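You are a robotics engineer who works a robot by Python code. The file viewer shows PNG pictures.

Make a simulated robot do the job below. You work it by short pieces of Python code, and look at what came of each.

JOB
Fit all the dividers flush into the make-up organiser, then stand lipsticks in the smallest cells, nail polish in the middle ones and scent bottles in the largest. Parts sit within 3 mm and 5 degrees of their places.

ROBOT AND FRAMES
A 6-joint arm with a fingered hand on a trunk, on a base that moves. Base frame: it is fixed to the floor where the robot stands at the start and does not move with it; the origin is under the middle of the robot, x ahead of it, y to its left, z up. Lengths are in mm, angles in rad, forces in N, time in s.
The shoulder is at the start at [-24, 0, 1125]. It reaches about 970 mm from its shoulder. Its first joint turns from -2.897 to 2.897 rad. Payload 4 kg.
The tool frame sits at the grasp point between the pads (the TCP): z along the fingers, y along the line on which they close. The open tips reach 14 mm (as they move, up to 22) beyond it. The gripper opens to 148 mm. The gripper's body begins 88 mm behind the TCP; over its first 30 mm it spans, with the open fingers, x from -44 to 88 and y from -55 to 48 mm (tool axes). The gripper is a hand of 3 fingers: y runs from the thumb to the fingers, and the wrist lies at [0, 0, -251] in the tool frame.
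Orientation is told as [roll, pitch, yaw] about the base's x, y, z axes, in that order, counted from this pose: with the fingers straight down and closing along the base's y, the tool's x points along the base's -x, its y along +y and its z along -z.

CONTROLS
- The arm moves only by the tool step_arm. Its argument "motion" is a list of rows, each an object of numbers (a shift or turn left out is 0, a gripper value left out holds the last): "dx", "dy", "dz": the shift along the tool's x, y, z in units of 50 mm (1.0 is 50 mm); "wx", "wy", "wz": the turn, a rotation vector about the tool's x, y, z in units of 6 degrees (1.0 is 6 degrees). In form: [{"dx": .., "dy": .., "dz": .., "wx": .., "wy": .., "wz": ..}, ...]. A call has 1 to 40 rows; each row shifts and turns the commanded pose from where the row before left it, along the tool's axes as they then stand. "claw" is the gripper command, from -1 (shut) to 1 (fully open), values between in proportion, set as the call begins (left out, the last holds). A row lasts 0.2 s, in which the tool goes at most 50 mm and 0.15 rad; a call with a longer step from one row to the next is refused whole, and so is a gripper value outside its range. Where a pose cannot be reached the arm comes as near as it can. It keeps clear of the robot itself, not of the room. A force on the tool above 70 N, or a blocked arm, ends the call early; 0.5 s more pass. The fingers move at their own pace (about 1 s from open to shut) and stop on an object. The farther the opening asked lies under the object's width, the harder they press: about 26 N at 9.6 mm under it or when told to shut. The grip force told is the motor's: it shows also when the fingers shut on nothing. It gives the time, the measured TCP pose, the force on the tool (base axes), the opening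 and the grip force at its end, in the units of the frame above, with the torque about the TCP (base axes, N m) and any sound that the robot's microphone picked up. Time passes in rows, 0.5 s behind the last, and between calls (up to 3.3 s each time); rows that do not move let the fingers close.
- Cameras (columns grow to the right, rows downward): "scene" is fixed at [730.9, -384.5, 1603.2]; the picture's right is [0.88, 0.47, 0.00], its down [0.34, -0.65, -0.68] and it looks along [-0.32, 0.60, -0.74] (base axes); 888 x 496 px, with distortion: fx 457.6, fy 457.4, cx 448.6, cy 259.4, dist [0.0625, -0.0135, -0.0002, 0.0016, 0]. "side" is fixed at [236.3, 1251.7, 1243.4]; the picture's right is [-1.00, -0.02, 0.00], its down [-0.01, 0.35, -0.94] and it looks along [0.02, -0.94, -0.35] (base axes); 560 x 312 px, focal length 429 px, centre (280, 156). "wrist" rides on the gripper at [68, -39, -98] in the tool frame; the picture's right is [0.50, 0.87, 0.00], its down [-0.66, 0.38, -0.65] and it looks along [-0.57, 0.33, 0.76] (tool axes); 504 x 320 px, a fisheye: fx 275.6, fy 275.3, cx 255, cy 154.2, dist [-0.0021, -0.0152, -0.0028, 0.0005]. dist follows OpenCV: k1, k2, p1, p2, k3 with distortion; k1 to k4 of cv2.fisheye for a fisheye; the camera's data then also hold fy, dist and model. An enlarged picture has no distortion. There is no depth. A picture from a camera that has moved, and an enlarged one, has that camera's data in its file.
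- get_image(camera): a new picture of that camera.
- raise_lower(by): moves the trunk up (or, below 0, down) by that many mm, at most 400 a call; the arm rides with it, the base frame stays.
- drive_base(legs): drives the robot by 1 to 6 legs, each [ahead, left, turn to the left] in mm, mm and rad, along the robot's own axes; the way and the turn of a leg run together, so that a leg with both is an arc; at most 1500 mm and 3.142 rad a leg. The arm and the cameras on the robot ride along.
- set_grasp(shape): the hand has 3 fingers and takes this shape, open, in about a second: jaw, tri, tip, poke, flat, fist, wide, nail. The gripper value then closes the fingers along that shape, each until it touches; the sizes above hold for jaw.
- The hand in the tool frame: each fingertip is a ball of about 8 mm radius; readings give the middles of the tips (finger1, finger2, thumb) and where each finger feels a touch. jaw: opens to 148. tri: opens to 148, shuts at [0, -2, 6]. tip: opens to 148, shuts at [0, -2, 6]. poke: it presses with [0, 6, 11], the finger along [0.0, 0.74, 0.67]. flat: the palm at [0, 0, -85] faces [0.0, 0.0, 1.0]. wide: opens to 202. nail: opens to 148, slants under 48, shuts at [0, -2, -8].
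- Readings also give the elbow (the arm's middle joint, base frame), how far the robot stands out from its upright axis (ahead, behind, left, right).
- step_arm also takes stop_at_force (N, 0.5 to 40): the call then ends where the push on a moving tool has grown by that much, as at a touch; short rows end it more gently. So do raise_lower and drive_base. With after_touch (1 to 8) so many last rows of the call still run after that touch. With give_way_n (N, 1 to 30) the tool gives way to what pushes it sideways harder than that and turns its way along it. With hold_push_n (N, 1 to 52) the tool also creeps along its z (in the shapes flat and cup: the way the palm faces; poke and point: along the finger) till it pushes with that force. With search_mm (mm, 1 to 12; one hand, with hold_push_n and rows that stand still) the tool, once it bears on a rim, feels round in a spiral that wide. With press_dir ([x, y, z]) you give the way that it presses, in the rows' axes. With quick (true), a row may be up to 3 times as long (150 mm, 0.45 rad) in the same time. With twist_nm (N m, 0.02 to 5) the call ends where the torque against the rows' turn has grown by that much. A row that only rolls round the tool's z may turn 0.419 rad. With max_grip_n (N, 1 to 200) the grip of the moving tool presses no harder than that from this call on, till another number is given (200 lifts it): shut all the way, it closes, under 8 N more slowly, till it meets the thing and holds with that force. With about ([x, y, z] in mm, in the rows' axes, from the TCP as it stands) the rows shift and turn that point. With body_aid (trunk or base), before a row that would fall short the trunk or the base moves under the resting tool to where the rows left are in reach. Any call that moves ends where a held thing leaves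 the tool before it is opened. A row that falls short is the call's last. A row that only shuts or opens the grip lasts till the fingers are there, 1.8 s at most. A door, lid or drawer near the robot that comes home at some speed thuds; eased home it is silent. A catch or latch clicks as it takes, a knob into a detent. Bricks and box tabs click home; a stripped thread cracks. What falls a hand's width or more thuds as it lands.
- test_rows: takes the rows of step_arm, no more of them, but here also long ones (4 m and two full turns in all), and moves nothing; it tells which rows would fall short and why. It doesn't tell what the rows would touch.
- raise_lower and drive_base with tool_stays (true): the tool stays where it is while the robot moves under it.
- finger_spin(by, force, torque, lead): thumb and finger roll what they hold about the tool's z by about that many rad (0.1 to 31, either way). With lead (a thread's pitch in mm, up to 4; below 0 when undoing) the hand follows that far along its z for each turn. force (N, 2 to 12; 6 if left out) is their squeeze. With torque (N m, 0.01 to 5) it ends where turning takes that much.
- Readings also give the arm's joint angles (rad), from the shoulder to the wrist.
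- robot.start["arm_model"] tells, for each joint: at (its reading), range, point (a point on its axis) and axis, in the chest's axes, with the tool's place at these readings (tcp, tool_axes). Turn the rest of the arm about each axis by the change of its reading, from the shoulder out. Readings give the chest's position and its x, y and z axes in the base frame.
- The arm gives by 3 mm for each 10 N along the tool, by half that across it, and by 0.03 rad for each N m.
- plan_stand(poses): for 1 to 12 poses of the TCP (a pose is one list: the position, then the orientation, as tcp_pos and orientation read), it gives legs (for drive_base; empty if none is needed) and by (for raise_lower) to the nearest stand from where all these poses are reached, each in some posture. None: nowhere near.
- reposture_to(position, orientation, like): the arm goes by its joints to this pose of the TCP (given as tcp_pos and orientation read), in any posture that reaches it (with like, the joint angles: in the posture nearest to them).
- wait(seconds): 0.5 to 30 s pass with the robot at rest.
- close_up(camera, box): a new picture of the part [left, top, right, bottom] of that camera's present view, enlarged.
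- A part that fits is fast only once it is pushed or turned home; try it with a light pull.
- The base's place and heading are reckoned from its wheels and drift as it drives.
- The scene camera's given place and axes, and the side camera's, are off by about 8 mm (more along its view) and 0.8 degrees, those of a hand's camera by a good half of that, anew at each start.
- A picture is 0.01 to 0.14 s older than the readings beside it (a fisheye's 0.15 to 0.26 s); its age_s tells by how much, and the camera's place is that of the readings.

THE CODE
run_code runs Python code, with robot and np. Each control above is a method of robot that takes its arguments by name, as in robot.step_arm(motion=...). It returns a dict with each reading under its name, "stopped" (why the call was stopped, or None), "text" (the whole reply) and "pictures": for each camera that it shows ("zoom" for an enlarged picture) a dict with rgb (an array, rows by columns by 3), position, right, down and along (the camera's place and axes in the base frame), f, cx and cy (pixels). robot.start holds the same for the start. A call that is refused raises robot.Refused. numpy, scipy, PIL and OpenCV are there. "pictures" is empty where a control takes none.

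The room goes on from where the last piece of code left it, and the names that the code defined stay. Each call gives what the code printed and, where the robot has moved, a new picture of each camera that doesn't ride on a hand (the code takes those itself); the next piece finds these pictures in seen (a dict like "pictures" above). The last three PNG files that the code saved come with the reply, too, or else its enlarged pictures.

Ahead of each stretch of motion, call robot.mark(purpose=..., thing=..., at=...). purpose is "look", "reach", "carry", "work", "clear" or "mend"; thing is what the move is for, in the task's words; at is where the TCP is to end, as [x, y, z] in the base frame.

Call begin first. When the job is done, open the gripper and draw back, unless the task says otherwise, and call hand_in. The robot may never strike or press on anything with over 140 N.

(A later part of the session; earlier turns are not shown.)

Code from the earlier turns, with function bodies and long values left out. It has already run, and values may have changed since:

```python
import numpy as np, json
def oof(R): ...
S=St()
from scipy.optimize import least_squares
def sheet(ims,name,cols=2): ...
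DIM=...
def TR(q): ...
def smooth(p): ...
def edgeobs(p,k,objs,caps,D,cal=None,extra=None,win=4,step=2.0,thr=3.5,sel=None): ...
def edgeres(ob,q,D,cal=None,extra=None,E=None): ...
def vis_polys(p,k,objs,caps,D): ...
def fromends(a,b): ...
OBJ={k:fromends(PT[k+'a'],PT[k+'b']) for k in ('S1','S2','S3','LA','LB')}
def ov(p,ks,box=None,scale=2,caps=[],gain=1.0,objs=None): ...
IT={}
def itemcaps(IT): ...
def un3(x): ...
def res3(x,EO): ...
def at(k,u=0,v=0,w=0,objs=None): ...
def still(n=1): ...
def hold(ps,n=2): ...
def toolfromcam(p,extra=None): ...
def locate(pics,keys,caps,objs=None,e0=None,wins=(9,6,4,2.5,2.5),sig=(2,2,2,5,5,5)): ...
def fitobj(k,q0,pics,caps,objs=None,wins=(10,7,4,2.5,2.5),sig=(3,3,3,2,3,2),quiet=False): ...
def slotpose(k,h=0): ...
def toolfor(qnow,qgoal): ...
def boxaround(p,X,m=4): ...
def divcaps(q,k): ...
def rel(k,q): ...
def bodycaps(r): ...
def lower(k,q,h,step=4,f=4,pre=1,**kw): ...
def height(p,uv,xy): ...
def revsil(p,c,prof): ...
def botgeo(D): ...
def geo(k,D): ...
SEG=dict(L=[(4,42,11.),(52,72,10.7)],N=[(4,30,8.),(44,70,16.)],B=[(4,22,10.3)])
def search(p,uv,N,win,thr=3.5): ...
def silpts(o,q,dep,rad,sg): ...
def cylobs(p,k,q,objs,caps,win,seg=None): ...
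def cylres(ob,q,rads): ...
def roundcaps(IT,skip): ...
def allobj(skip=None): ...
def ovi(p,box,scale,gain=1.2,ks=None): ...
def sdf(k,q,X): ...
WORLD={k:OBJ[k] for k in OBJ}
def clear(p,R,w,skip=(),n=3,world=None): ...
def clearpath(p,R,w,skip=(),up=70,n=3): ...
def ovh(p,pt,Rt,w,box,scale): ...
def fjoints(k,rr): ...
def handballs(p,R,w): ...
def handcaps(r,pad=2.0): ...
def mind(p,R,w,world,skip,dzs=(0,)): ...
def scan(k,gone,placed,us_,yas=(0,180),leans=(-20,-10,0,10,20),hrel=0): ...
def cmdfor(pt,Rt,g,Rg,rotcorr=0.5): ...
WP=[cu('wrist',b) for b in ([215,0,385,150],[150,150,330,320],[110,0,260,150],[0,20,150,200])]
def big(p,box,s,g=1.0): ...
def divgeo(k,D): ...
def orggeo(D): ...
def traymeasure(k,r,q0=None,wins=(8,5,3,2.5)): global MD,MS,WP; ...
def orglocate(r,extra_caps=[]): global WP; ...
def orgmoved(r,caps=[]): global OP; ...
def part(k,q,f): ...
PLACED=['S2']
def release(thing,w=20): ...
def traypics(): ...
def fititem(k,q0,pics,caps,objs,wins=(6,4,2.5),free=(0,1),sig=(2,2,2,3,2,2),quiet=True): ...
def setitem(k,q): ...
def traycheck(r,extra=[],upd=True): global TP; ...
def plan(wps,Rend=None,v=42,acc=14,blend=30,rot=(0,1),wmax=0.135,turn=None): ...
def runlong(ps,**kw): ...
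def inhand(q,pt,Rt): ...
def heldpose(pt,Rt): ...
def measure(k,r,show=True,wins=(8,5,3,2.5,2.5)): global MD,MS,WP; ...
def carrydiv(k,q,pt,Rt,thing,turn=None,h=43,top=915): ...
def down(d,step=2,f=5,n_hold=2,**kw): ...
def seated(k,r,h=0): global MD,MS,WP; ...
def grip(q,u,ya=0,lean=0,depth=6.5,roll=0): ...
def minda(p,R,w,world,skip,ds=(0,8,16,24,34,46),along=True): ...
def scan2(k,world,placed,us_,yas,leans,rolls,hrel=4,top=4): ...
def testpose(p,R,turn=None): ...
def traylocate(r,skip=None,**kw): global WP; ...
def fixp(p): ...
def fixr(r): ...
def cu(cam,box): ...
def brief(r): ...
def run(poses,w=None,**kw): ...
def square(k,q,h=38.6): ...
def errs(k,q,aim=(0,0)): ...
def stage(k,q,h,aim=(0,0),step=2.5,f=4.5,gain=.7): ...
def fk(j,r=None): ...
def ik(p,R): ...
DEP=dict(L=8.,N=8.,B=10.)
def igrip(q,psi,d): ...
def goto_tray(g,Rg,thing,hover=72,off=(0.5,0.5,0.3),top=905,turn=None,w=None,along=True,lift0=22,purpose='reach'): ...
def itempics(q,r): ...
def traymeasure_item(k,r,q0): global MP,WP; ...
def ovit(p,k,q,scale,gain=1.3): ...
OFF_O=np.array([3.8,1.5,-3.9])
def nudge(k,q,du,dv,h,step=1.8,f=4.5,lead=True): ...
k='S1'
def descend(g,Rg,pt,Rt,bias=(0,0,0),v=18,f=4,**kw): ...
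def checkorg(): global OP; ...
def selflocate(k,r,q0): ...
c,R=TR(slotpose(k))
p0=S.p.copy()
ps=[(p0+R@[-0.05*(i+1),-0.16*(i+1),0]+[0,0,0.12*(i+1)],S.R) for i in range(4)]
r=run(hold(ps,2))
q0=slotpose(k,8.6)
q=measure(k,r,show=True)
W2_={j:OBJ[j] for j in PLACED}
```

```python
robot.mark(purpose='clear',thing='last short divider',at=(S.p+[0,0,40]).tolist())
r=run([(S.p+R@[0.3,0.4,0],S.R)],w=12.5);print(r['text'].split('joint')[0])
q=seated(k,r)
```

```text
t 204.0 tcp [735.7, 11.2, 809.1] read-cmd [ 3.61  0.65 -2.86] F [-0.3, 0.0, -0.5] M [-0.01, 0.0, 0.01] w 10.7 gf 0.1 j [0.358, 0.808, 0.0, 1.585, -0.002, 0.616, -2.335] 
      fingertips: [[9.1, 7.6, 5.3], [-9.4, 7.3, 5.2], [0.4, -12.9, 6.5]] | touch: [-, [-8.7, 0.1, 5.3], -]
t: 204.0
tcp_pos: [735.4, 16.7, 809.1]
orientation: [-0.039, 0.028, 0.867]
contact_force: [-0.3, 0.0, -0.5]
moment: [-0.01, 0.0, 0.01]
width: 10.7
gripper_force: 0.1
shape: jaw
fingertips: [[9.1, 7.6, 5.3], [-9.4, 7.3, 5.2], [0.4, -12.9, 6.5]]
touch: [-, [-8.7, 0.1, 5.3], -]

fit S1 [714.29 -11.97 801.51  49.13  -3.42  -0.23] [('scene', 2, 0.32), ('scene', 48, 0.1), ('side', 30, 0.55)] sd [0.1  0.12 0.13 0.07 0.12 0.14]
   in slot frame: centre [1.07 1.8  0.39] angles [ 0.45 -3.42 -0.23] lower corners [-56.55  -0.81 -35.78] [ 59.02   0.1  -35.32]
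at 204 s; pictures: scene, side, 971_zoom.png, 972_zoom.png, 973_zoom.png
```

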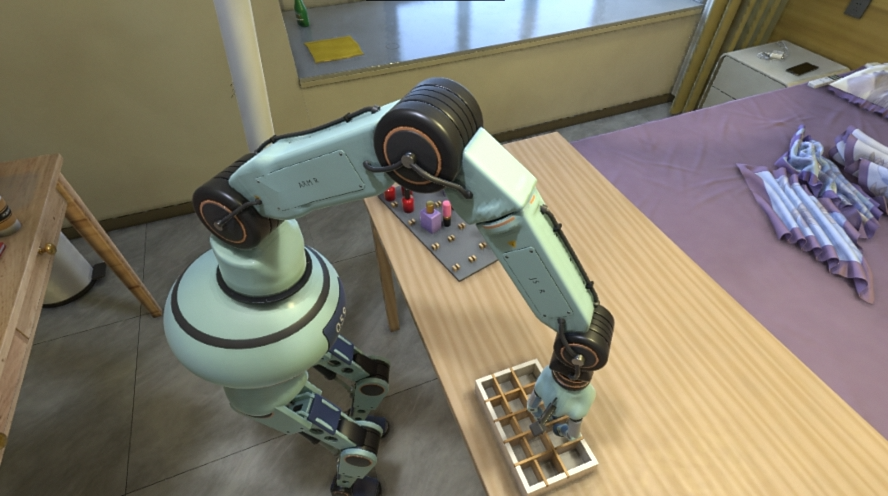

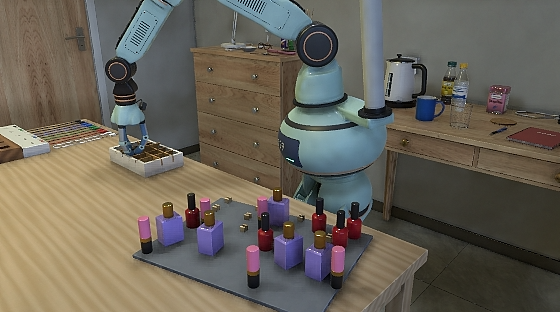

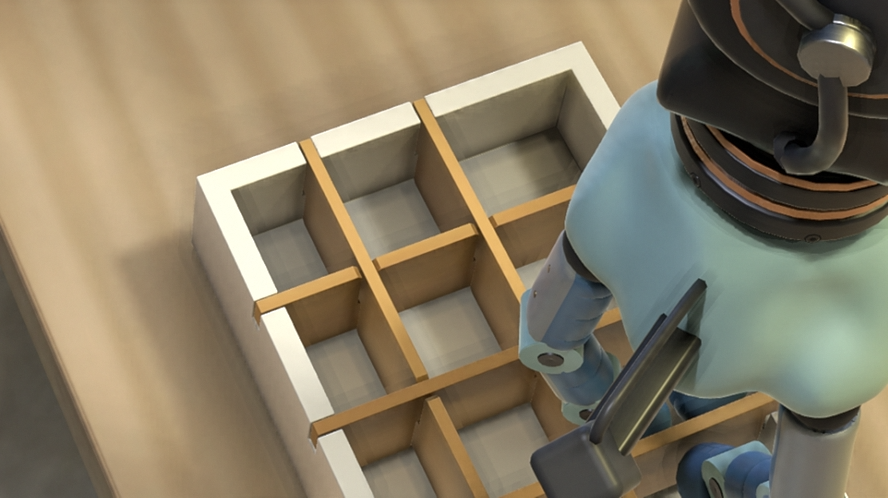

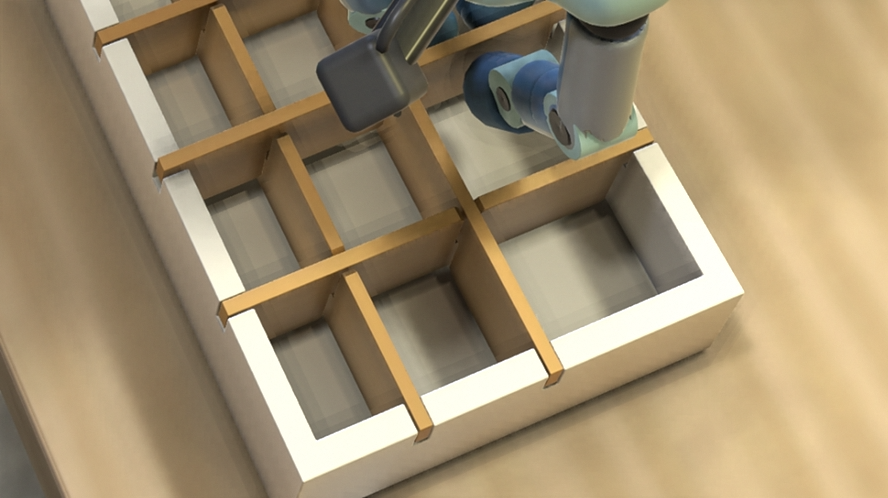

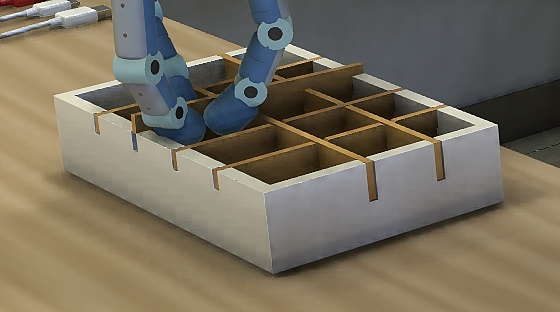

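```python
r=run(still(1));print(r['text'].split('joint')[0])
q=seated(k,r)
```

```text
t 204.5 tcp [735.6, 11.3, 809.1] read-cmd [ 3.51  0.75 -2.86] F [-0.62, 0.74, -0.22] M [0.01, 0.0, 0.0] w 10.8 gf 0.1 j [0.358, 0.808, 0.0, 1.585, -0.002, 0.616, -2.335] 
      fingertips: [[9.1, 7.1, 5.7], [-10.1, 7.6, 5.1], [0.4, -12.9, 6.5]] | touch: [[10.0, 0.3, 5.8], [-8.7, 0.3, 4.7], -]
t: 204.5
tcp_pos: [735.3, 16.8, 809.1]
orientation: [-0.039, 0.028, 0.867]
contact_force: [-0.7, -0.3, 0.1]
mean force: [-0.62, 0.74, -0.22]
moment: [0.01, 0.0, 0.0]
width: 10.8
gripper_force: 0.1
shape: jaw
fingertips: [[9.1, 7.1, 5.7], [-10.1, 7.6, 5.1], [0.4, -12.9, 6.5]]
touch: [[10.0, 0.3, 5.8], [-8.7, 0.3, 4.7], -]

fit S1 [714.27 -12.02 801.53  49.12  -3.45  -0.22] [('scene', 3, 0.32), ('scene', 50, 0.13), ('side', 30, 0.58)] sd [0.1  0.13 0.14 0.07 0.11 0.16]
   in slot frame: centre [1.02 1.78 0.41] angles [ 0.44 -3.45 -0.22] lower corners [-56.61  -0.83 -35.75] [ 58.96   0.07 -35.3 ]
at 205 s; pictures: scene, side, 976_zoom.png, 977_zoom.png, 978_zoom.png
```

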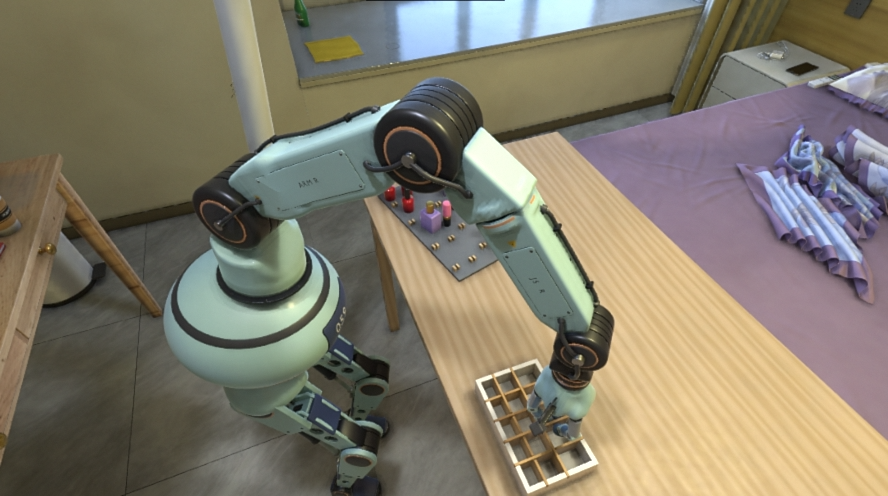

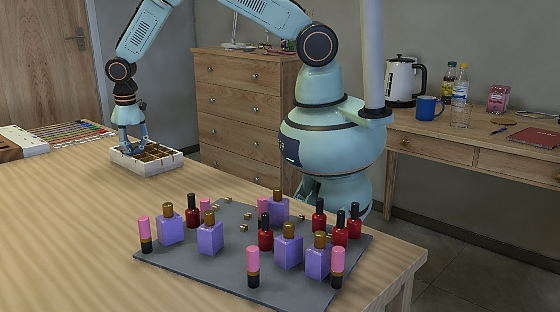

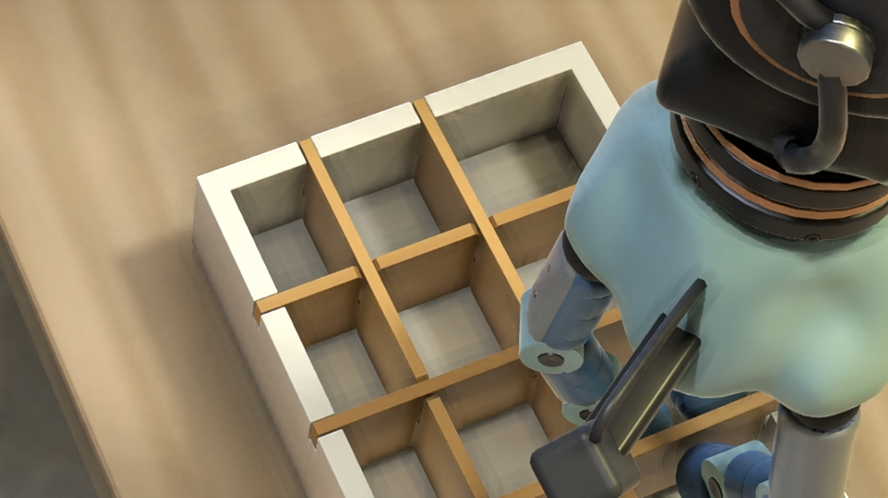

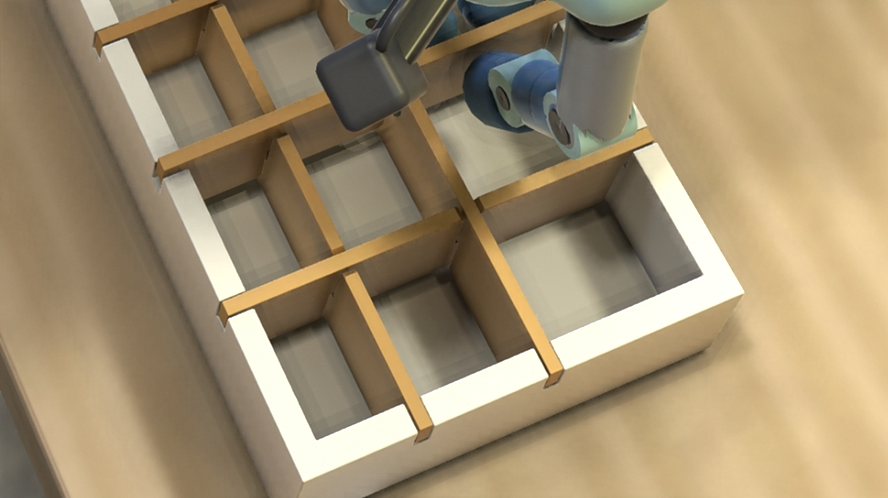

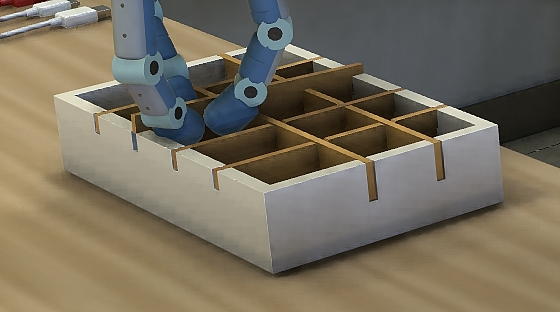

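```python
r=run(hold([(S.p+R@[0.2,1.3,0],S.R)],1));print(r['text'].split('joint')[0])
q=seated(k,r)
```

```text
t 205.0 tcp [734.2, 11.3, 809.5] read-cmd [ 2.95 -0.26 -2.46] F [0.3, -0.3, -1.1] M [0.03, -0.01, 0.0] w 10.0 gf 0.0 j [0.356, 0.806, 0.0, 1.587, -0.002, 0.616, -2.332] 
      fingertips: [[9.1, 7.1, 5.7], [-10.1, 7.6, 5.1], [0.4, -12.9, 6.5]]
t: 205.0
tcp_pos: [733.9, 16.8, 809.5]
orientation: [-0.038, 0.028, 0.867]
contact_force: [0.3, -0.3, -1.1]
moment: [0.03, -0.01, 0.0]
width: 10.0
gripper_force: 0.0
shape: jaw
fingertips: [[9.1, 7.1, 5.7], [-10.1, 7.6, 5.1], [0.4, -12.9, 6.5]]

fit S1 [714.64 -12.09 800.71  49.28  -0.14  -1.02] [('scene', 3, 0.23), ('scene', 37, 0.11), ('side', 32, 0.46)] sd [0.12 0.15 0.11 0.06 0.19 0.12]
   in slot frame: centre [ 1.22  1.46 -0.42] angles [ 0.61 -0.14 -1.02] lower corners [-55.92   0.76 -37.44] [ 59.64   1.99 -35.38]
at 205 s; pictures: scene, side, 981_zoom.png, 982_zoom.png, 983_zoom.png
```

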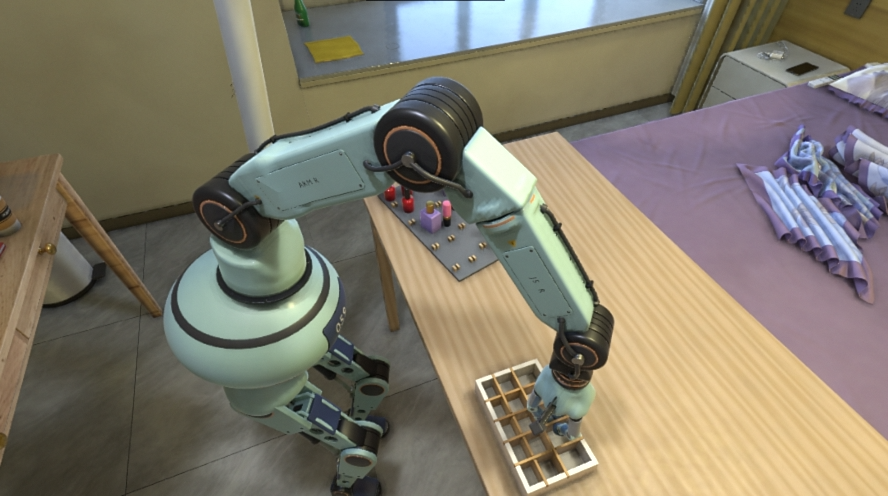

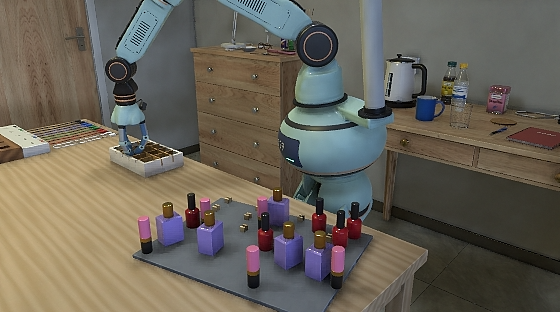

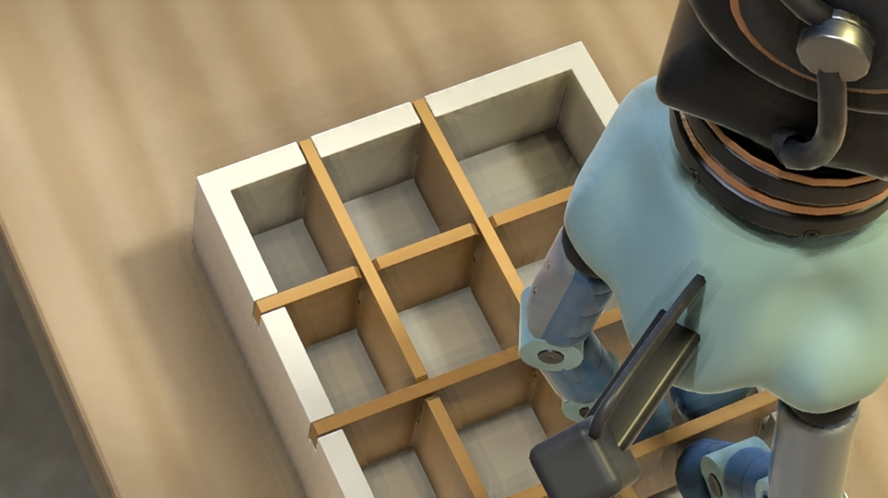

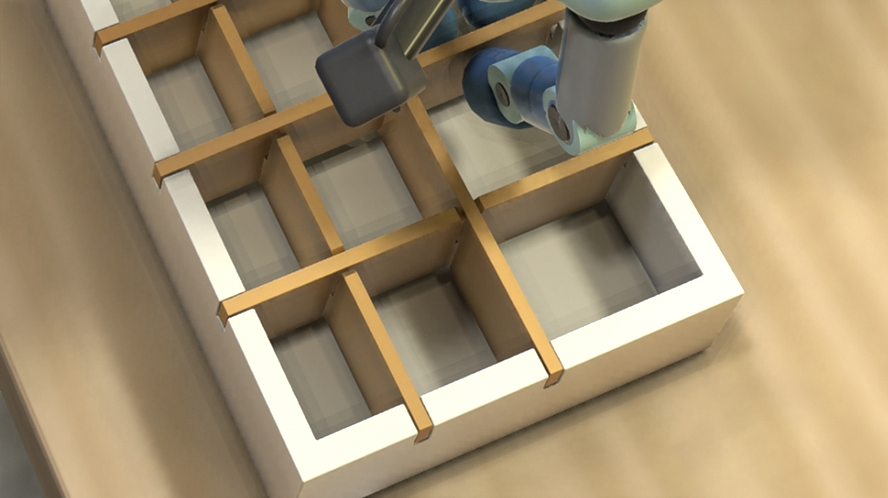

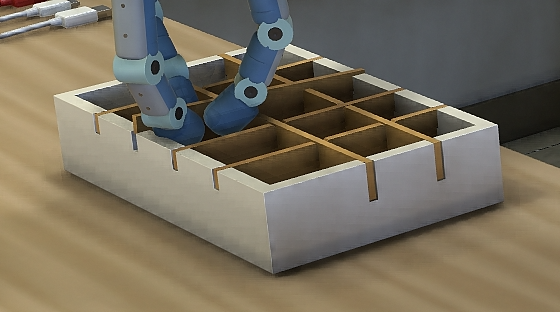

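```python
def fitloose(k,r,h,tv):
    q0=slotpose(k,h);q0[5]=tv;q0[:3]+=TR(slotpose(k))[1]@[tv*0.4,0,0]
    pt,Rt=orglocate(r,divcaps(q0,k));S.tool=(pt,Rt);inhand(q0,pt,Rt);return measure(k,r,show=True)
q=fitloose(k,r,5.5,-2.2);print(errs(k,q))
```

```text
located: n 1148 med 0.54 in 0.62 e [ 2.47 -1.74 -0.52  4.23  3.03 -2.24] tool [734.97  11.87 809.03] [-2.22  1.53 49.06] tool-cmd [ 3.72  0.31 -2.93] [ 0.53 -0.23  0.4 ]
located: n 1144 med 0.54 in 0.63 e [ 2.47 -1.75 -0.53  4.27  3.04 -2.23] tool [734.97  11.87 809.02] [-2.22  1.52 49.06] tool-cmd [ 3.72  0.31 -2.94] [ 0.53 -0.24  0.4 ]
fit S1 [714.08 -15.08 807.46  48.17  -0.08  -2.68] [('wrist', 115, 0.41), ('wrist', 29, 0.11), ('wrist', 4, 0.38), ('wrist', 64, 0.33), ('scene', 25, 1.58), ('side', 44, 0.33)] sd [0.03 0.05 0.06 0.04 0.05 0.08]
   vs in-hand guess [-0.27 -0.45  0.84 -0.5  -0.09 -0.48]
   in slot frame: centre [-1.4  -0.09  6.33] angles [-0.5  -0.08 -2.68] lower corners [-57.44   0.35 -32.33] [ 58.01  -0.67 -26.93]
(np.float64(-0.23104938077115278), np.float64(0.4309088851750113), np.float64(-0.6564037928841373))
at 205 s; pictures: ov.png
```

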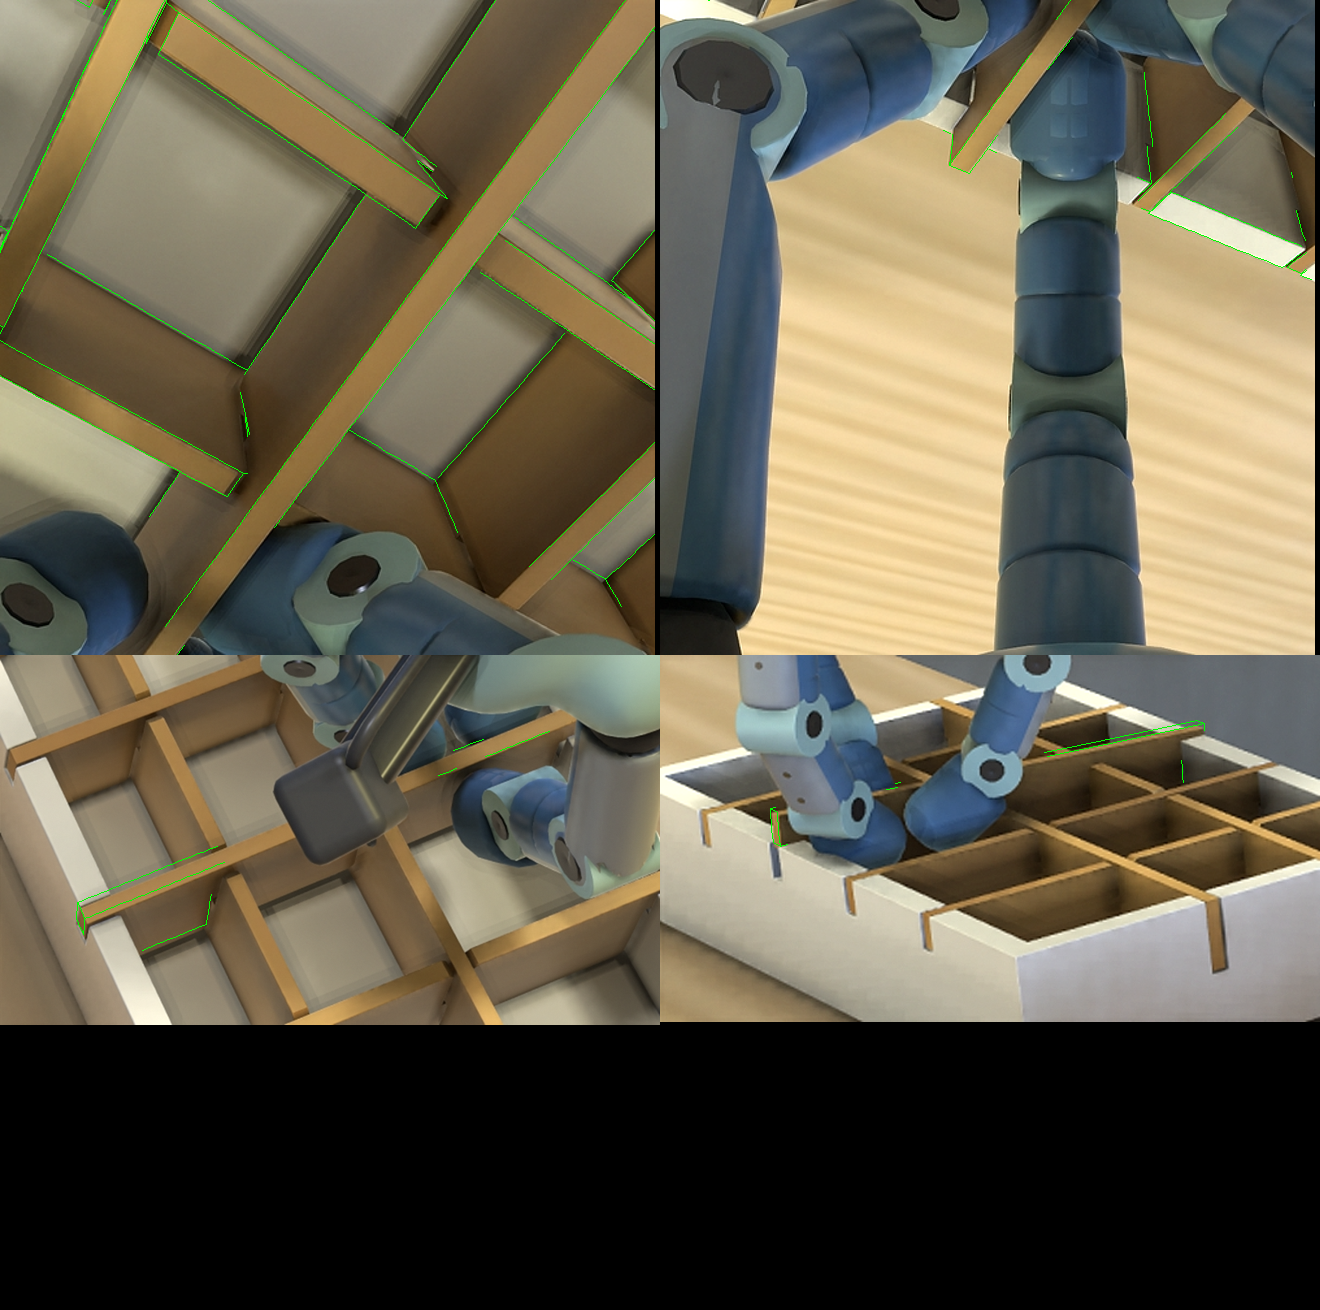

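```python
r=run(still(1));print(r['text'].split('joint')[0])
q=seated(k,r)
```

```text
t 205.4 tcp [734.2, 11.3, 809.5] read-cmd [ 2.95 -0.26 -2.46] F [-0.3, -0.02, 0.11] M [0.01, -0.02, -0.02] w 10.1 gf 0.0 j [0.356, 0.806, 0.0, 1.587, -0.002, 0.616, -2.332] 
      fingertips: [[9.1, 7.1, 5.7], [-8.9, 6.7, 5.1], [0.4, -12.9, 6.5]]
t: 205.4
tcp_pos: [733.9, 16.8, 809.5]
orientation: [-0.038, 0.028, 0.867]
contact_force: [-0.7, 0.3, 0.3]
mean force: [-0.3, -0.02, 0.11]
moment: [0.01, -0.02, -0.02]
width: 10.1
gripper_force: 0.0
shape: jaw
fingertips: [[9.1, 7.1, 5.7], [-8.9, 6.7, 5.1], [0.4, -12.9, 6.5]]

fit S1 [713.92 -12.63 800.1   49.49  -1.19  -0.34] [('scene', 2, 0.32), ('scene', 36, 0.13), ('side', 10, 0.2)] sd [0.16 0.2  0.22 0.09 2.2  0.22]
   in slot frame: centre [ 0.34  1.64 -1.02] angles [ 0.82 -1.19 -0.34] lower corners [-57.22   0.07 -37.35] [ 58.34   1.72 -36.67]
at 205 s; pictures: scene, side, 999_zoom.png, 1000_zoom.png, 1001_zoom.png
```

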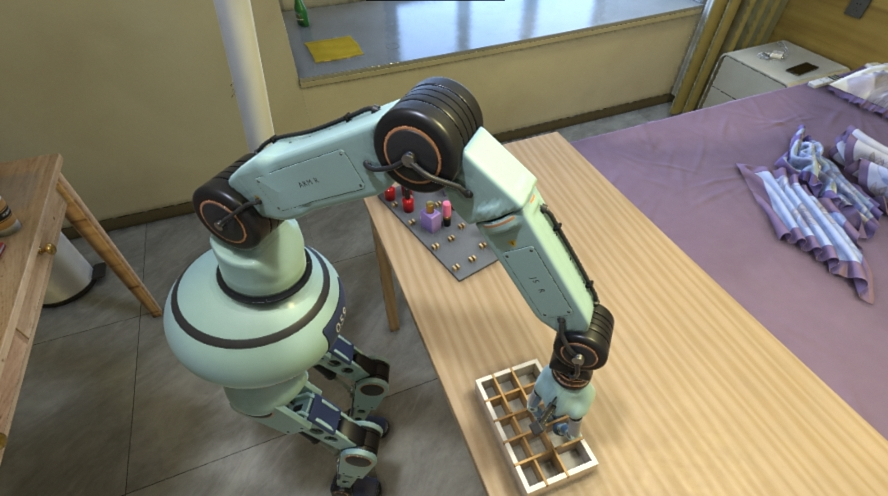

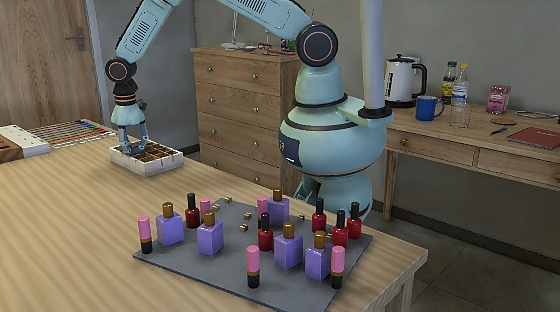

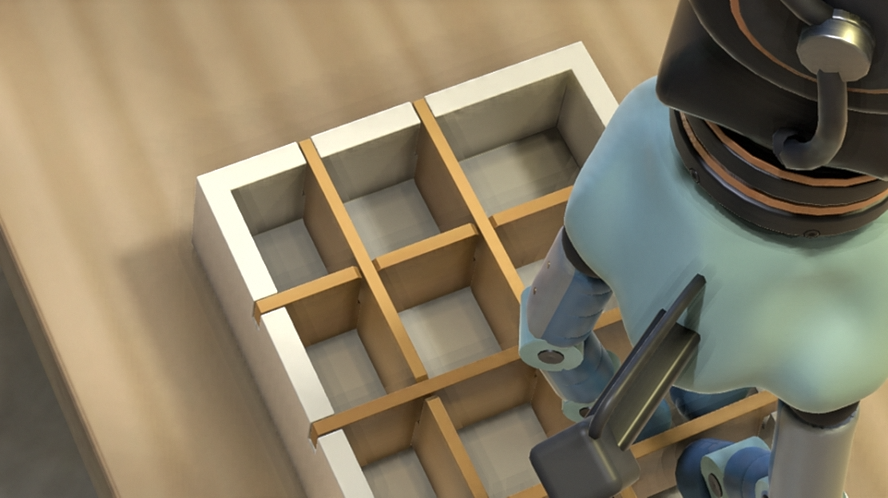

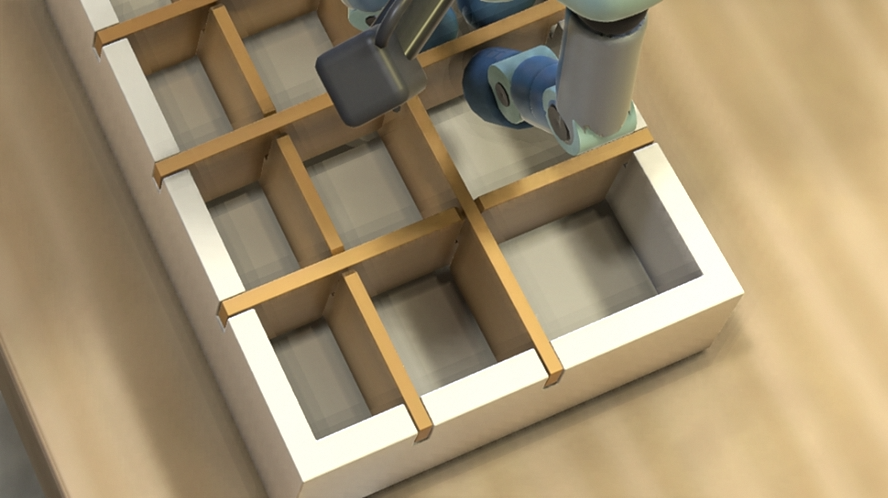

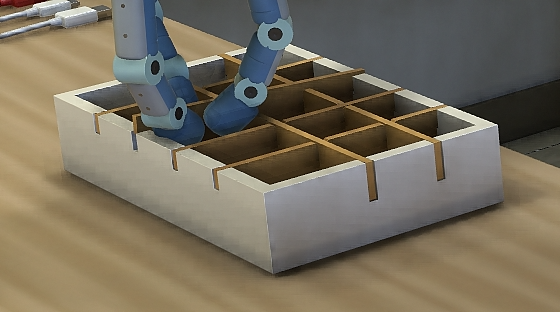

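```python
q=fitloose(k,r,5.3,-3.0);print(errs(k,q))
a=cu('wrist',[195,110,305,220])
```

```text
located: n 1168 med 0.58 in 0.6 e [ 2.16 -1.02 -0.51  4.98  3.56 -2.09] tool [734.56  12.78 809.  ] [-2.16  1.52 49.08] tool-cmd [ 3.31  1.21 -2.96] [ 0.59 -0.24  0.42]
located: n 1172 med 0.57 in 0.6 e [ 2.16 -1.03 -0.52  5.13  3.49 -2.01] tool [734.56  12.78 809.  ] [-2.15  1.51 49.08] tool-cmd [ 3.32  1.22 -2.96] [ 0.59 -0.25  0.43]
fit S1 [714.26 -15.23 806.02  48.62   0.23  -2.86] [('wrist', 107, 0.4), ('wrist', 25, 0.15), ('wrist', 6, 0.02), ('wrist', 62, 0.41), ('scene', 75, 0.39), ('side', 58, 0.17)] sd [0.02 0.05 0.06 0.03 0.04 0.08]
   vs in-hand guess [ 0.12 -0.38 -0.4  -0.06  0.23  0.15]
   in slot frame: centre [-1.39 -0.34  4.9 ] angles [-0.06  0.23 -2.86] lower corners [-57.31  -0.14 -33.94] [ 58.12  -0.25 -28.17]
(np.float64(-0.14542781025364765), np.float64(-0.23599091790550172), np.float64(-0.35918329565680307))
at 205 s; pictures: ov.png
```

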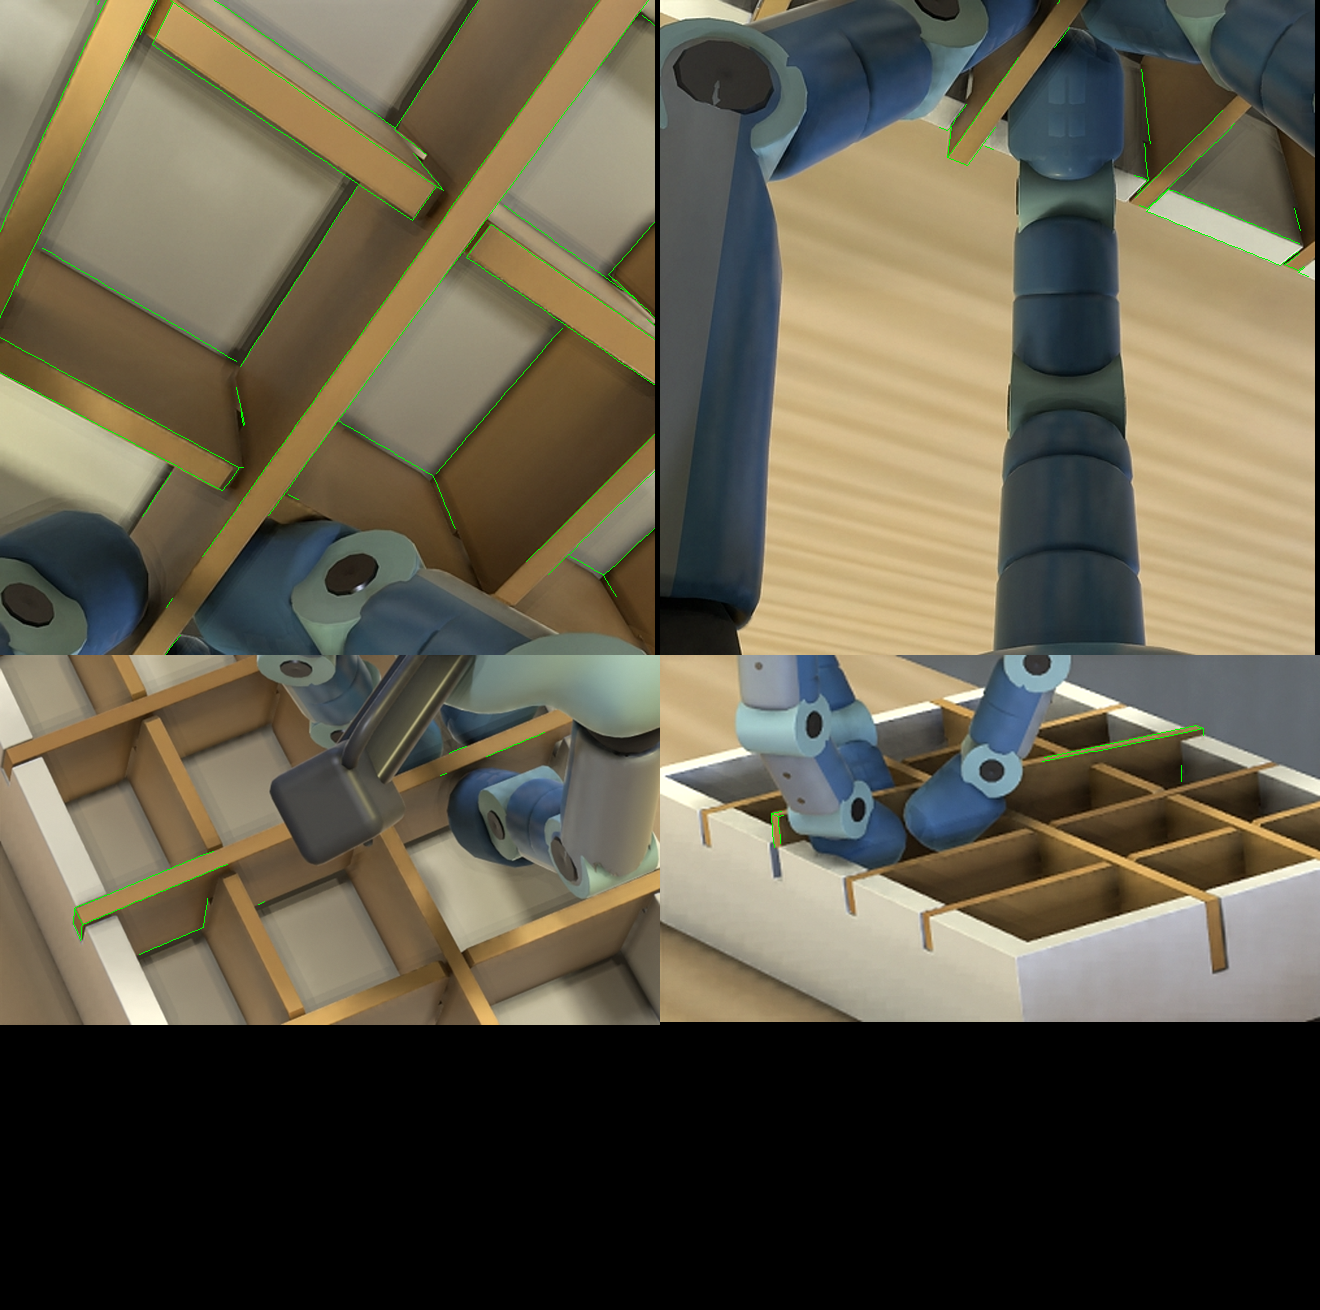

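```python
c,R=TR(slotpose(k));pt,Rt=S.tool;tips=np.array(r['fingertips']);T=(pt+tips@Rt.T-c)@R;print(T)
dv=-0.2-T[:2,1].mean();print(dv)
p0=S.p.copy();sh=R@[3,dv,0]
robot.mark(purpose='work',thing='last short divider',at=(pt+sh+[0,0,5]).tolist())
ps=plan([p0+[0,0,18],p0+sh+[0,0,18],p0+sh+[0,0,14]],S.R,v=5,acc=4,blend=3)
ps+=[(p0+sh+[0,0,z],S.R) for z in np.arange(12,2.9,-1.5)]
print(len(ps))
r=run(hold(ps,1),stop_at_force=6);print(r['text'].split('joint')[0])
q=seated(k,r)
```

```text
[[ 23.75   9.73   2.15]
 [ 41.76   9.48   2.29]
 [ 32.59 -10.22   1.88]]
-9.806967661100337
14
t 208.7 tcp [744.2, 9.6, 820.1] read-cmd [3.61 2.26 5.14] F [-0.4, 1.0, 2.8] M [0.03, 0.01, 0.0] w 11.7 gf 0.1 j [0.363, 0.805, 0.0, 1.552, 0.002, 0.653, -2.344] STOP stopped in row 14: the force on the tool changed by as much as was ask
      fingertips: [[12.8, 6.9, 6.3], [-11.0, 7.0, 5.5], [-0.4, -14.0, 5.9]] | touch: [-, [-8.8, 8.2, 15.0], -]
t: 208.7
tcp_pos: [743.9, 15.2, 820.1]
orientation: [-0.038, 0.028, 0.867]
contact_force: [-0.4, 1.0, 2.8]
moment: [0.03, 0.01, 0.0]
width: 11.7
gripper_force: 0.1
shape: jaw
fingertips: [[12.8, 6.9, 6.3], [-11.0, 7.0, 5.5], [-0.4, -14.0, 5.9]]
touch: [-, [-8.8, 8.2, 15.0], -]

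fit S1 [715.19 -14.28 801.25  48.75   0.42   0.33] [('scene', 1, 0.33), ('scene', 71, 0.24), ('side', 27, 0.34)] sd [0.08 0.12 0.22 0.11 0.1  0.24]
   in slot frame: centre [-0.06 -0.41  0.13] angles [0.08 0.42 0.33] lower corners [-58.06  -0.22 -35.54] [ 57.52  -0.06 -36.2 ]
at 209 s; pictures: scene, side, 1018_zoom.png, 1019_zoom.png, 1020_zoom.png
```

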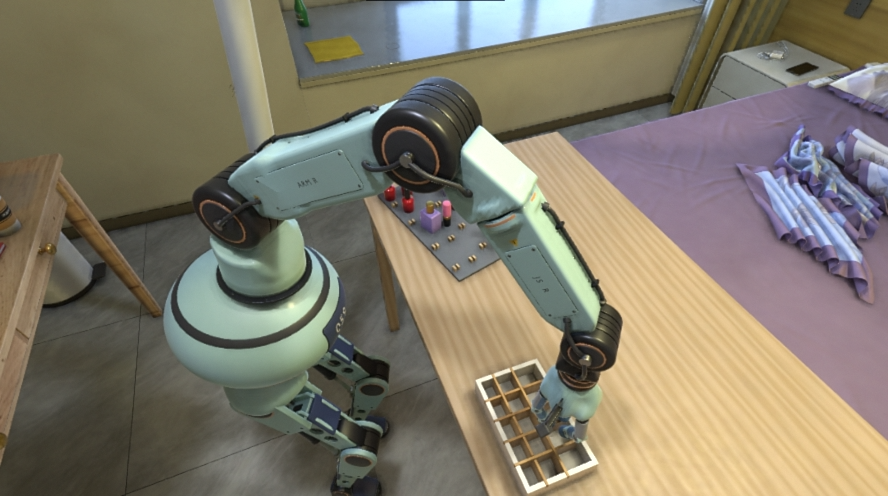

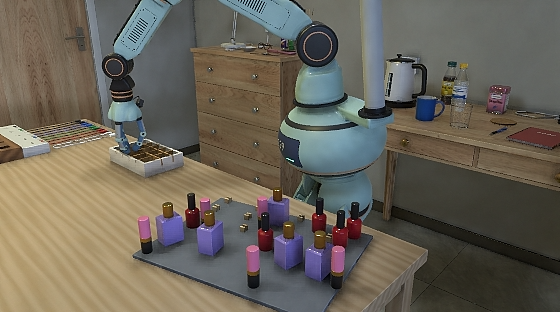

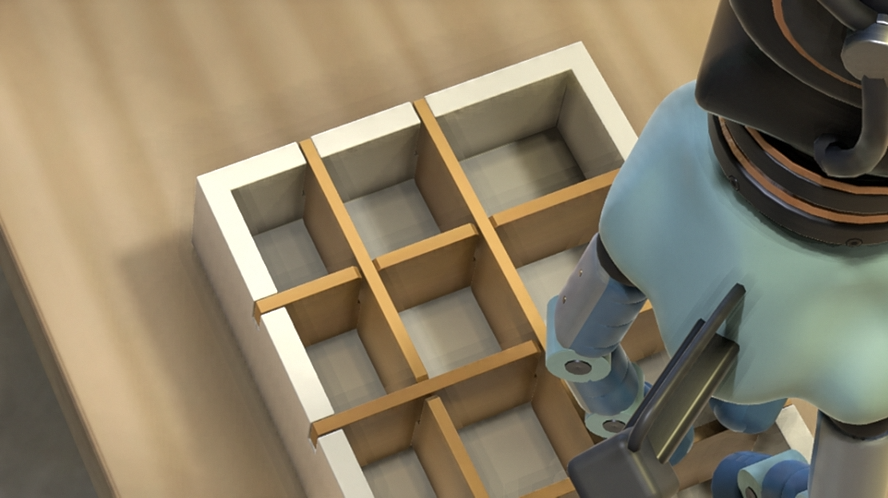

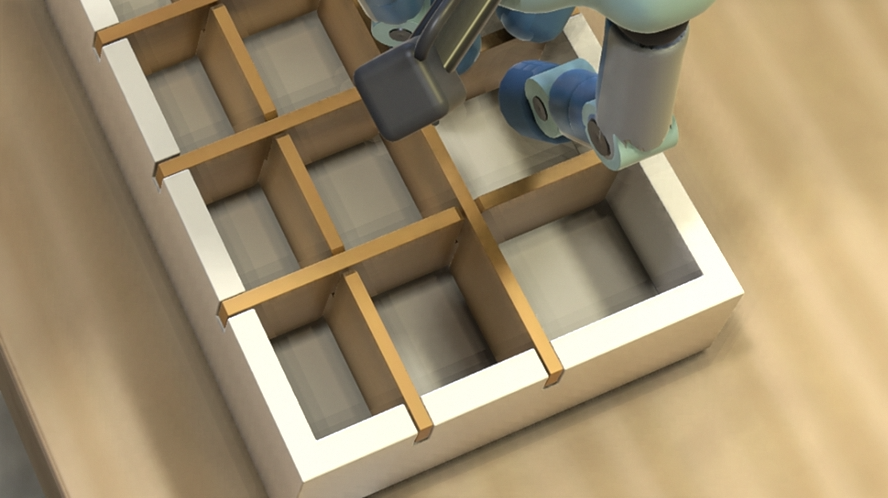

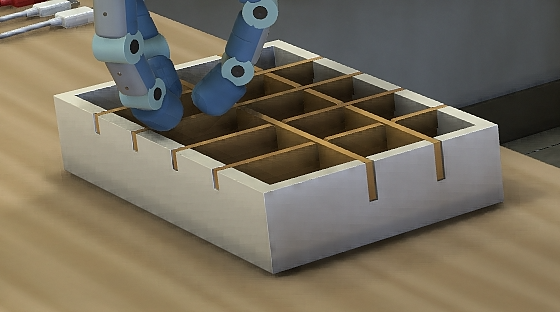

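```python
OBJ['S1']=slotpose('S1');WORLD['S1']=OBJ['S1'];PLACED.append('S1')
print(SEG,DEP)
```

```text
{'L': [(4, 42, 11.00866841566185), (52, 72, 10.610545933712348)], 'N': [(4, 30, 8.178422575349018), (44, 70, 15.621305867536183)], 'B': [(4, 22, 10.282787108511021)]} {'L': 8.0, 'N': 8.0, 'B': 10.0}
at 209 s; pictures: none, as the robot has not moved
```

```python
CS={'L':-45.4,'N':-11.0,'B':34.5};TOPZ={'L':842.3,'N':843.4,'B':851.2};DIA={'L':22,'N':16.4,'B':20.6}
WA={'L':33,'N':29,'B':32};WR={'L':30,'N':25,'B':29}
def cell(c,l): return np.r_[at('O',l,CS[c],0)[:2],TOPZ[c]-0.4,OBJ['O'][3]+90 if c=='B' else 0,0,0]
PS=np.arange(-180,180,10)
def clr(q,c,psi,w,world,skip,d=None):
    p,R=igrip(q,psi,d or DEP[c]);o=mind(p,R,w,{j:v for j,v in world.items() if np.linalg.norm(v[:2]-q[:2])<115 and j[1:].isdigit() and j[0]!='S'},skip,dzs=(0,10,20,35));return o[0][0] if o else 60
def tab(q,c,w,world,skip): return np.array([clr(q,c,ps,w,world,skip) for ps in PS])
W_={j:v for j,v in WORLD.items() if j in IT}
print('psi ',' '.join('%4d'%x for x in PS[:12]),'(repeats every 120)')
for c in 'LNB':
    for j in [j for j in IT if j[0]==c]:
        t=tab(W_[j],c,WA[c],{i:v for i,v in W_.items() if 'LNB'.index(i[0])>='LNB'.index(c)},[j]);print(j,' ',' '.join('%4.0f'%x for x in t[:12]),' az %.0f'%np.degrees(np.arctan2(W_[j][1]+28,W_[j][0]-177)))
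for order in ([-80,-40,0,40,80],[80,40,0,-40,-80]):
    P_={};print(order)
    for c in 'LNB':
        for i,l in enumerate(order):
            qc=cell(c,l);t=tab(qc,c,WR[c],P_,[]);P_[c+str(i+1)]=qc
            if i in (0,2,4): print(c,'%4d'%l,' '.join('%4.0f'%x for x in t[:12]))
```

```text
psi  -180 -170 -160 -150 -140 -130 -120 -110 -100  -90  -80  -70 (repeats every 120)
L1    -10   -7   -1    5   10   16   17   12    7    0   -5  -10  az 61
L2      3   -2   -5   -3    2    9   13   16   17   13   10    8  az 57
L3     33   31   30   31   35   38   42   47   50   46   43   40  az 79
L4    -10  -14  -13   -8   -0    4    6    9   12   10    4   -1  az 74
L5     -4    3    5    7   10   13    9    2   -5  -11  -12  -10  az 92
N1     24   27   31   31   27   24   21   18   13   11   12   16  az 57
N2     30   25   20   16   14   15   18   22   28   31   34   32  az 77
N3     30   26   23   21   21   23   27   25   25   27   31   32  az 90
N4      3   -1   -2   -0    4   10   16   21   17   14   15   12  az 94
N5     17   19   19   21   15    9    3   -1   -2   -0    4   10  az 98
B1     56   61   58   54   48   43   40   38   39   43   48   54  az 57
B2     37   36   37   40   45   51   57   55   51   46   43   40  az 67
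B3     60   60   60   60   60   60   60   60   60   60   60   60  az 77
B4     31   28   26   21   16   14   13   14   17   21   26   31  az 83
B5      6    7   11   17   24   30   28   25   23   16   11    7  az 89
[-80, -40, 0, 40, 80]
L  -80   60   60   60   60   60   60   60   60   60   60   60   60
L    0   10    5   -0   -4   -8   -8   -7   -3    1    6   11   14
L   80   10    5   -0   -4   -8   -8   -7   -3    1    6   11   14
N  -80   -9  -11  -12  -10   -8   -3   -0   -1    1    4    1   -3
N    0   -9  -11  -12  -10   -8   -4   -3   -1    1    4    1   -3
N   80   -9  -11  -12  -10   -8   -4   -3    0    4    5    1   -3
B  -80    2   -1   -1   -0    3    8    9   10   13   17   12    8
B    0    2   -1   -1   -4   -7   -8   -7   -3    2    6   11    8
B   80    2   -1   -1   -4   -7   -8   -7   -3    2    6   11    8
[80, 40, 0, -40, -80]
L   80   60   60   60   60   60   60   60   60   60   60   60   60
L    0   -9   -5    0    6   11   14   10    4   -1   -7  -10  -11
L  -80   -9   -5    0    6   11   14   10    4   -1   -7  -10  -11
N   80   -9  -11  -12  -10   -8   -3    2    6    6    5    1   -3
N    0   -9  -11  -12  -10   -8   -3   -0   -1    1   -4   -7   -8
N  -80   -9  -11  -12  -10   -8   -3   -0   -1    1   -4   -7   -8
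B   80    2   -1   -1   -0    3    8   13   18   18   16   12    8
B    0  -10   -5   -1   -0    3    8    9    5   -1   -7  -11  -11
B  -80  -10   -5   -1   -0    3    8    9    5   -1   -7  -11  -11
at 209 s; pictures: none, as the robot has not moved
```

```python
OFF_T=np.array([1.5,1.2,-0.3]);HT={'L':77.0,'N':78.1,'B':85.9};DONE=[]
NAME={'L':'lipstick','N':'nail polish','B':'scent bottle'}
def itemcaps(k,q):
    c,R=TR(q);z=lambda h:c-R[:,2]*h
    return {'L':[(z(6),z(70),13)],'N':[(z(5),z(30),10),(z(48),z(66),18.5)],'B':[(z(6),z(24),12.5),(z(52),z(66),30)]}[k[0]]
def locate2(pics,keys,cyls,caps,objs,wins=(10,7,4,2.5,2.5),sig=(1.5,1.5,1.0,4,4,4)):
    e=np.zeros(6);sig=np.array(sig)
    def sete(e):
        for p in pics: p['extra']=e
    for win in wins:
        sete(e)
        EO=[edgeobs(p,j,objs,caps+roundcaps(IT,None),DIM,None,e,win=win) for p in pics for j in keys];EO=[o for o in EO if o is not None and len(o['ii'])]
        CO=[cylobs(p,j,WORLD[j],objs,caps+roundcaps(IT,j),win) for p in pics for j in cyls];CO=[o for o in CO if o]
        def f(e):
            sete(e);s_=max(.6,win/4)
            return np.concatenate([edgeres(o,objs[o['k']],DIM,None,e)/s_ for o in EO]+[cylres(o,WORLD[o['k']],[x[2] for x in SEG[o['k'][0]]])/s_/1.5 for o in CO]+[e/sig])
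        s=least_squares(f,e,loss='cauchy');e=s.x
    sete(e);rr=s.fun[:-6]*.625;p_,R_=toolfromcam(pics[0])
    print('located: n',sum(len(o['ii']) for o in EO),sum(len(o['dep']) for o in CO),'med',round(np.median(np.abs(rr)),2) if len(rr) else None,'e',e,'tool-cmd',p_-S.p,np.degrees(oof(R_)-oof(S.R)))
    return p_,R_
def hovermeasure(k,r,show=True):
    """item from the fixed cameras, hand against the things on the tray"""
    global WP,MP
    hc=handcaps(r);q0=WORLD[k];MP=itempics(q0,r);ob=allobj(k)
    q,info=fititem(k,q0,MP,[hc+bodycaps(r)+roundcaps(IT,k)]*2,ob,wins=(6,4,2.5));print('   item vs known',(q-q0)[[0,1,3]],info)
    if info[1]>.6 and info[2][:2].max()<.35: setitem(k,q)
    q=WORLD[k]
    WP=[cu('wrist',b) for b in ([200,10,330,150],[110,0,260,150],[0,20,150,200],[350,20,504,200],[290,0,420,130])];ob=allobj()
    near=[j for j in IT if np.linalg.norm(WORLD[j][:2]-S.p[:2])<200]
    pt,Rt=locate2(WP,[j for j in ob if np.linalg.norm(ob[j][:2]-S.p[:2])<260],near,hc,ob)
    qw,info=fititem(k,q,WP[:1],[hc+roundcaps(IT,k)],allobj(k),wins=(6,4,2.5));print('   wrist-only item vs that',(qw-q)[[0,1,3]],info)
    if show: sheet([ovit(WP[0],k,q,1.0),ovit(MP[0],k,q,504/888*1.3),ovit(MP[1],k,q,504/560*1.3)],'ov.png')
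    return q,pt,Rt
def reach(k,psi,w=None,hover=32,top=893):
    g,Rg=igrip(WORLD[k],psi,DEP[k[0]]);hv=g-OFF_T+[0,0,hover];z0=S.p[2]
    ps=hold(plan([[S.p[0],S.p[1],top],[hv[0],hv[1],max(top,hv[2]+22)],hv],Rg,rot=(30,25),blend=(top-z0-28,20),wmax=.145,acc=11),3)
    print('rows',len(ps),'clear',pathclear(ps,w or S.r['width'],None))
    robot.mark(purpose='reach',thing=NAME[k[0]],at=g.tolist())
    return runlong(ps,**({} if w is None else dict(w=w)))
def pathclear(ps,w,k,skip=()):
    o=[];P=[(S.p,S.R)]+ps
    for (a,Ra),(b,Rb) in zip(P[:-1],P[1:]):
        for t in (.5,1):
            p=a+(b-a)*t;f=np.clip((p[1]-50)/250,0,1);p=p+OFF_O*(1-f)+OFF_T*f
            W_={j:v for j,v in WORLD.items() if j!=k and j not in skip and (j in IT or j=='O')}
            o+=mind(p,Rb,w,W_,[])[:1]
            if k:
                c,R=TR(heldpose(p,Rb));X=np.array([c+R@[0,0,-h] for h in (40,55,HT[k[0]]-10)]);rad={'L':12,'N':17,'B':24}[k[0]]
                for j,v in W_.items():
                    if j in IT and np.linalg.norm(v[:2]-c[:2])<90: o.append((round(float(sdf(j,v,X).min()-rad),1),j,'held'))
    d={}
    for x in sorted(o,reverse=True): d[x[1]]=x
    return sorted(d.values())[:3]
traycheck(S.r)
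```

```text
L1 0.6,-2.5 n86 90% <<<< | L2 2.5,-6.1 n71 93% <<<< | L3 -0.4,4.1 n186 100% <<<< | L4 0.1,-0.3 n310 83% | L5 0.1,0.6 n124 85% | N1 0.3,1.0 n100 100% | N2 -0.0,0.1 n218 93% | N3 0.0,-0.0 n149 87% | N4 0.0,0.3 n127 87% | N5 0.0,0.1 n95 86% | B1 -0.6,1.2 n179 80% | B2 -0.1,0.3 n452 88% | B3 0.0,0.5 n799 84% | B4 0.0,0.2 n475 79% | B5 0.1,0.2 n325 88%
at 209 s; pictures: 1026_zoom.png, 1027_zoom.png, 1028_zoom.png
```

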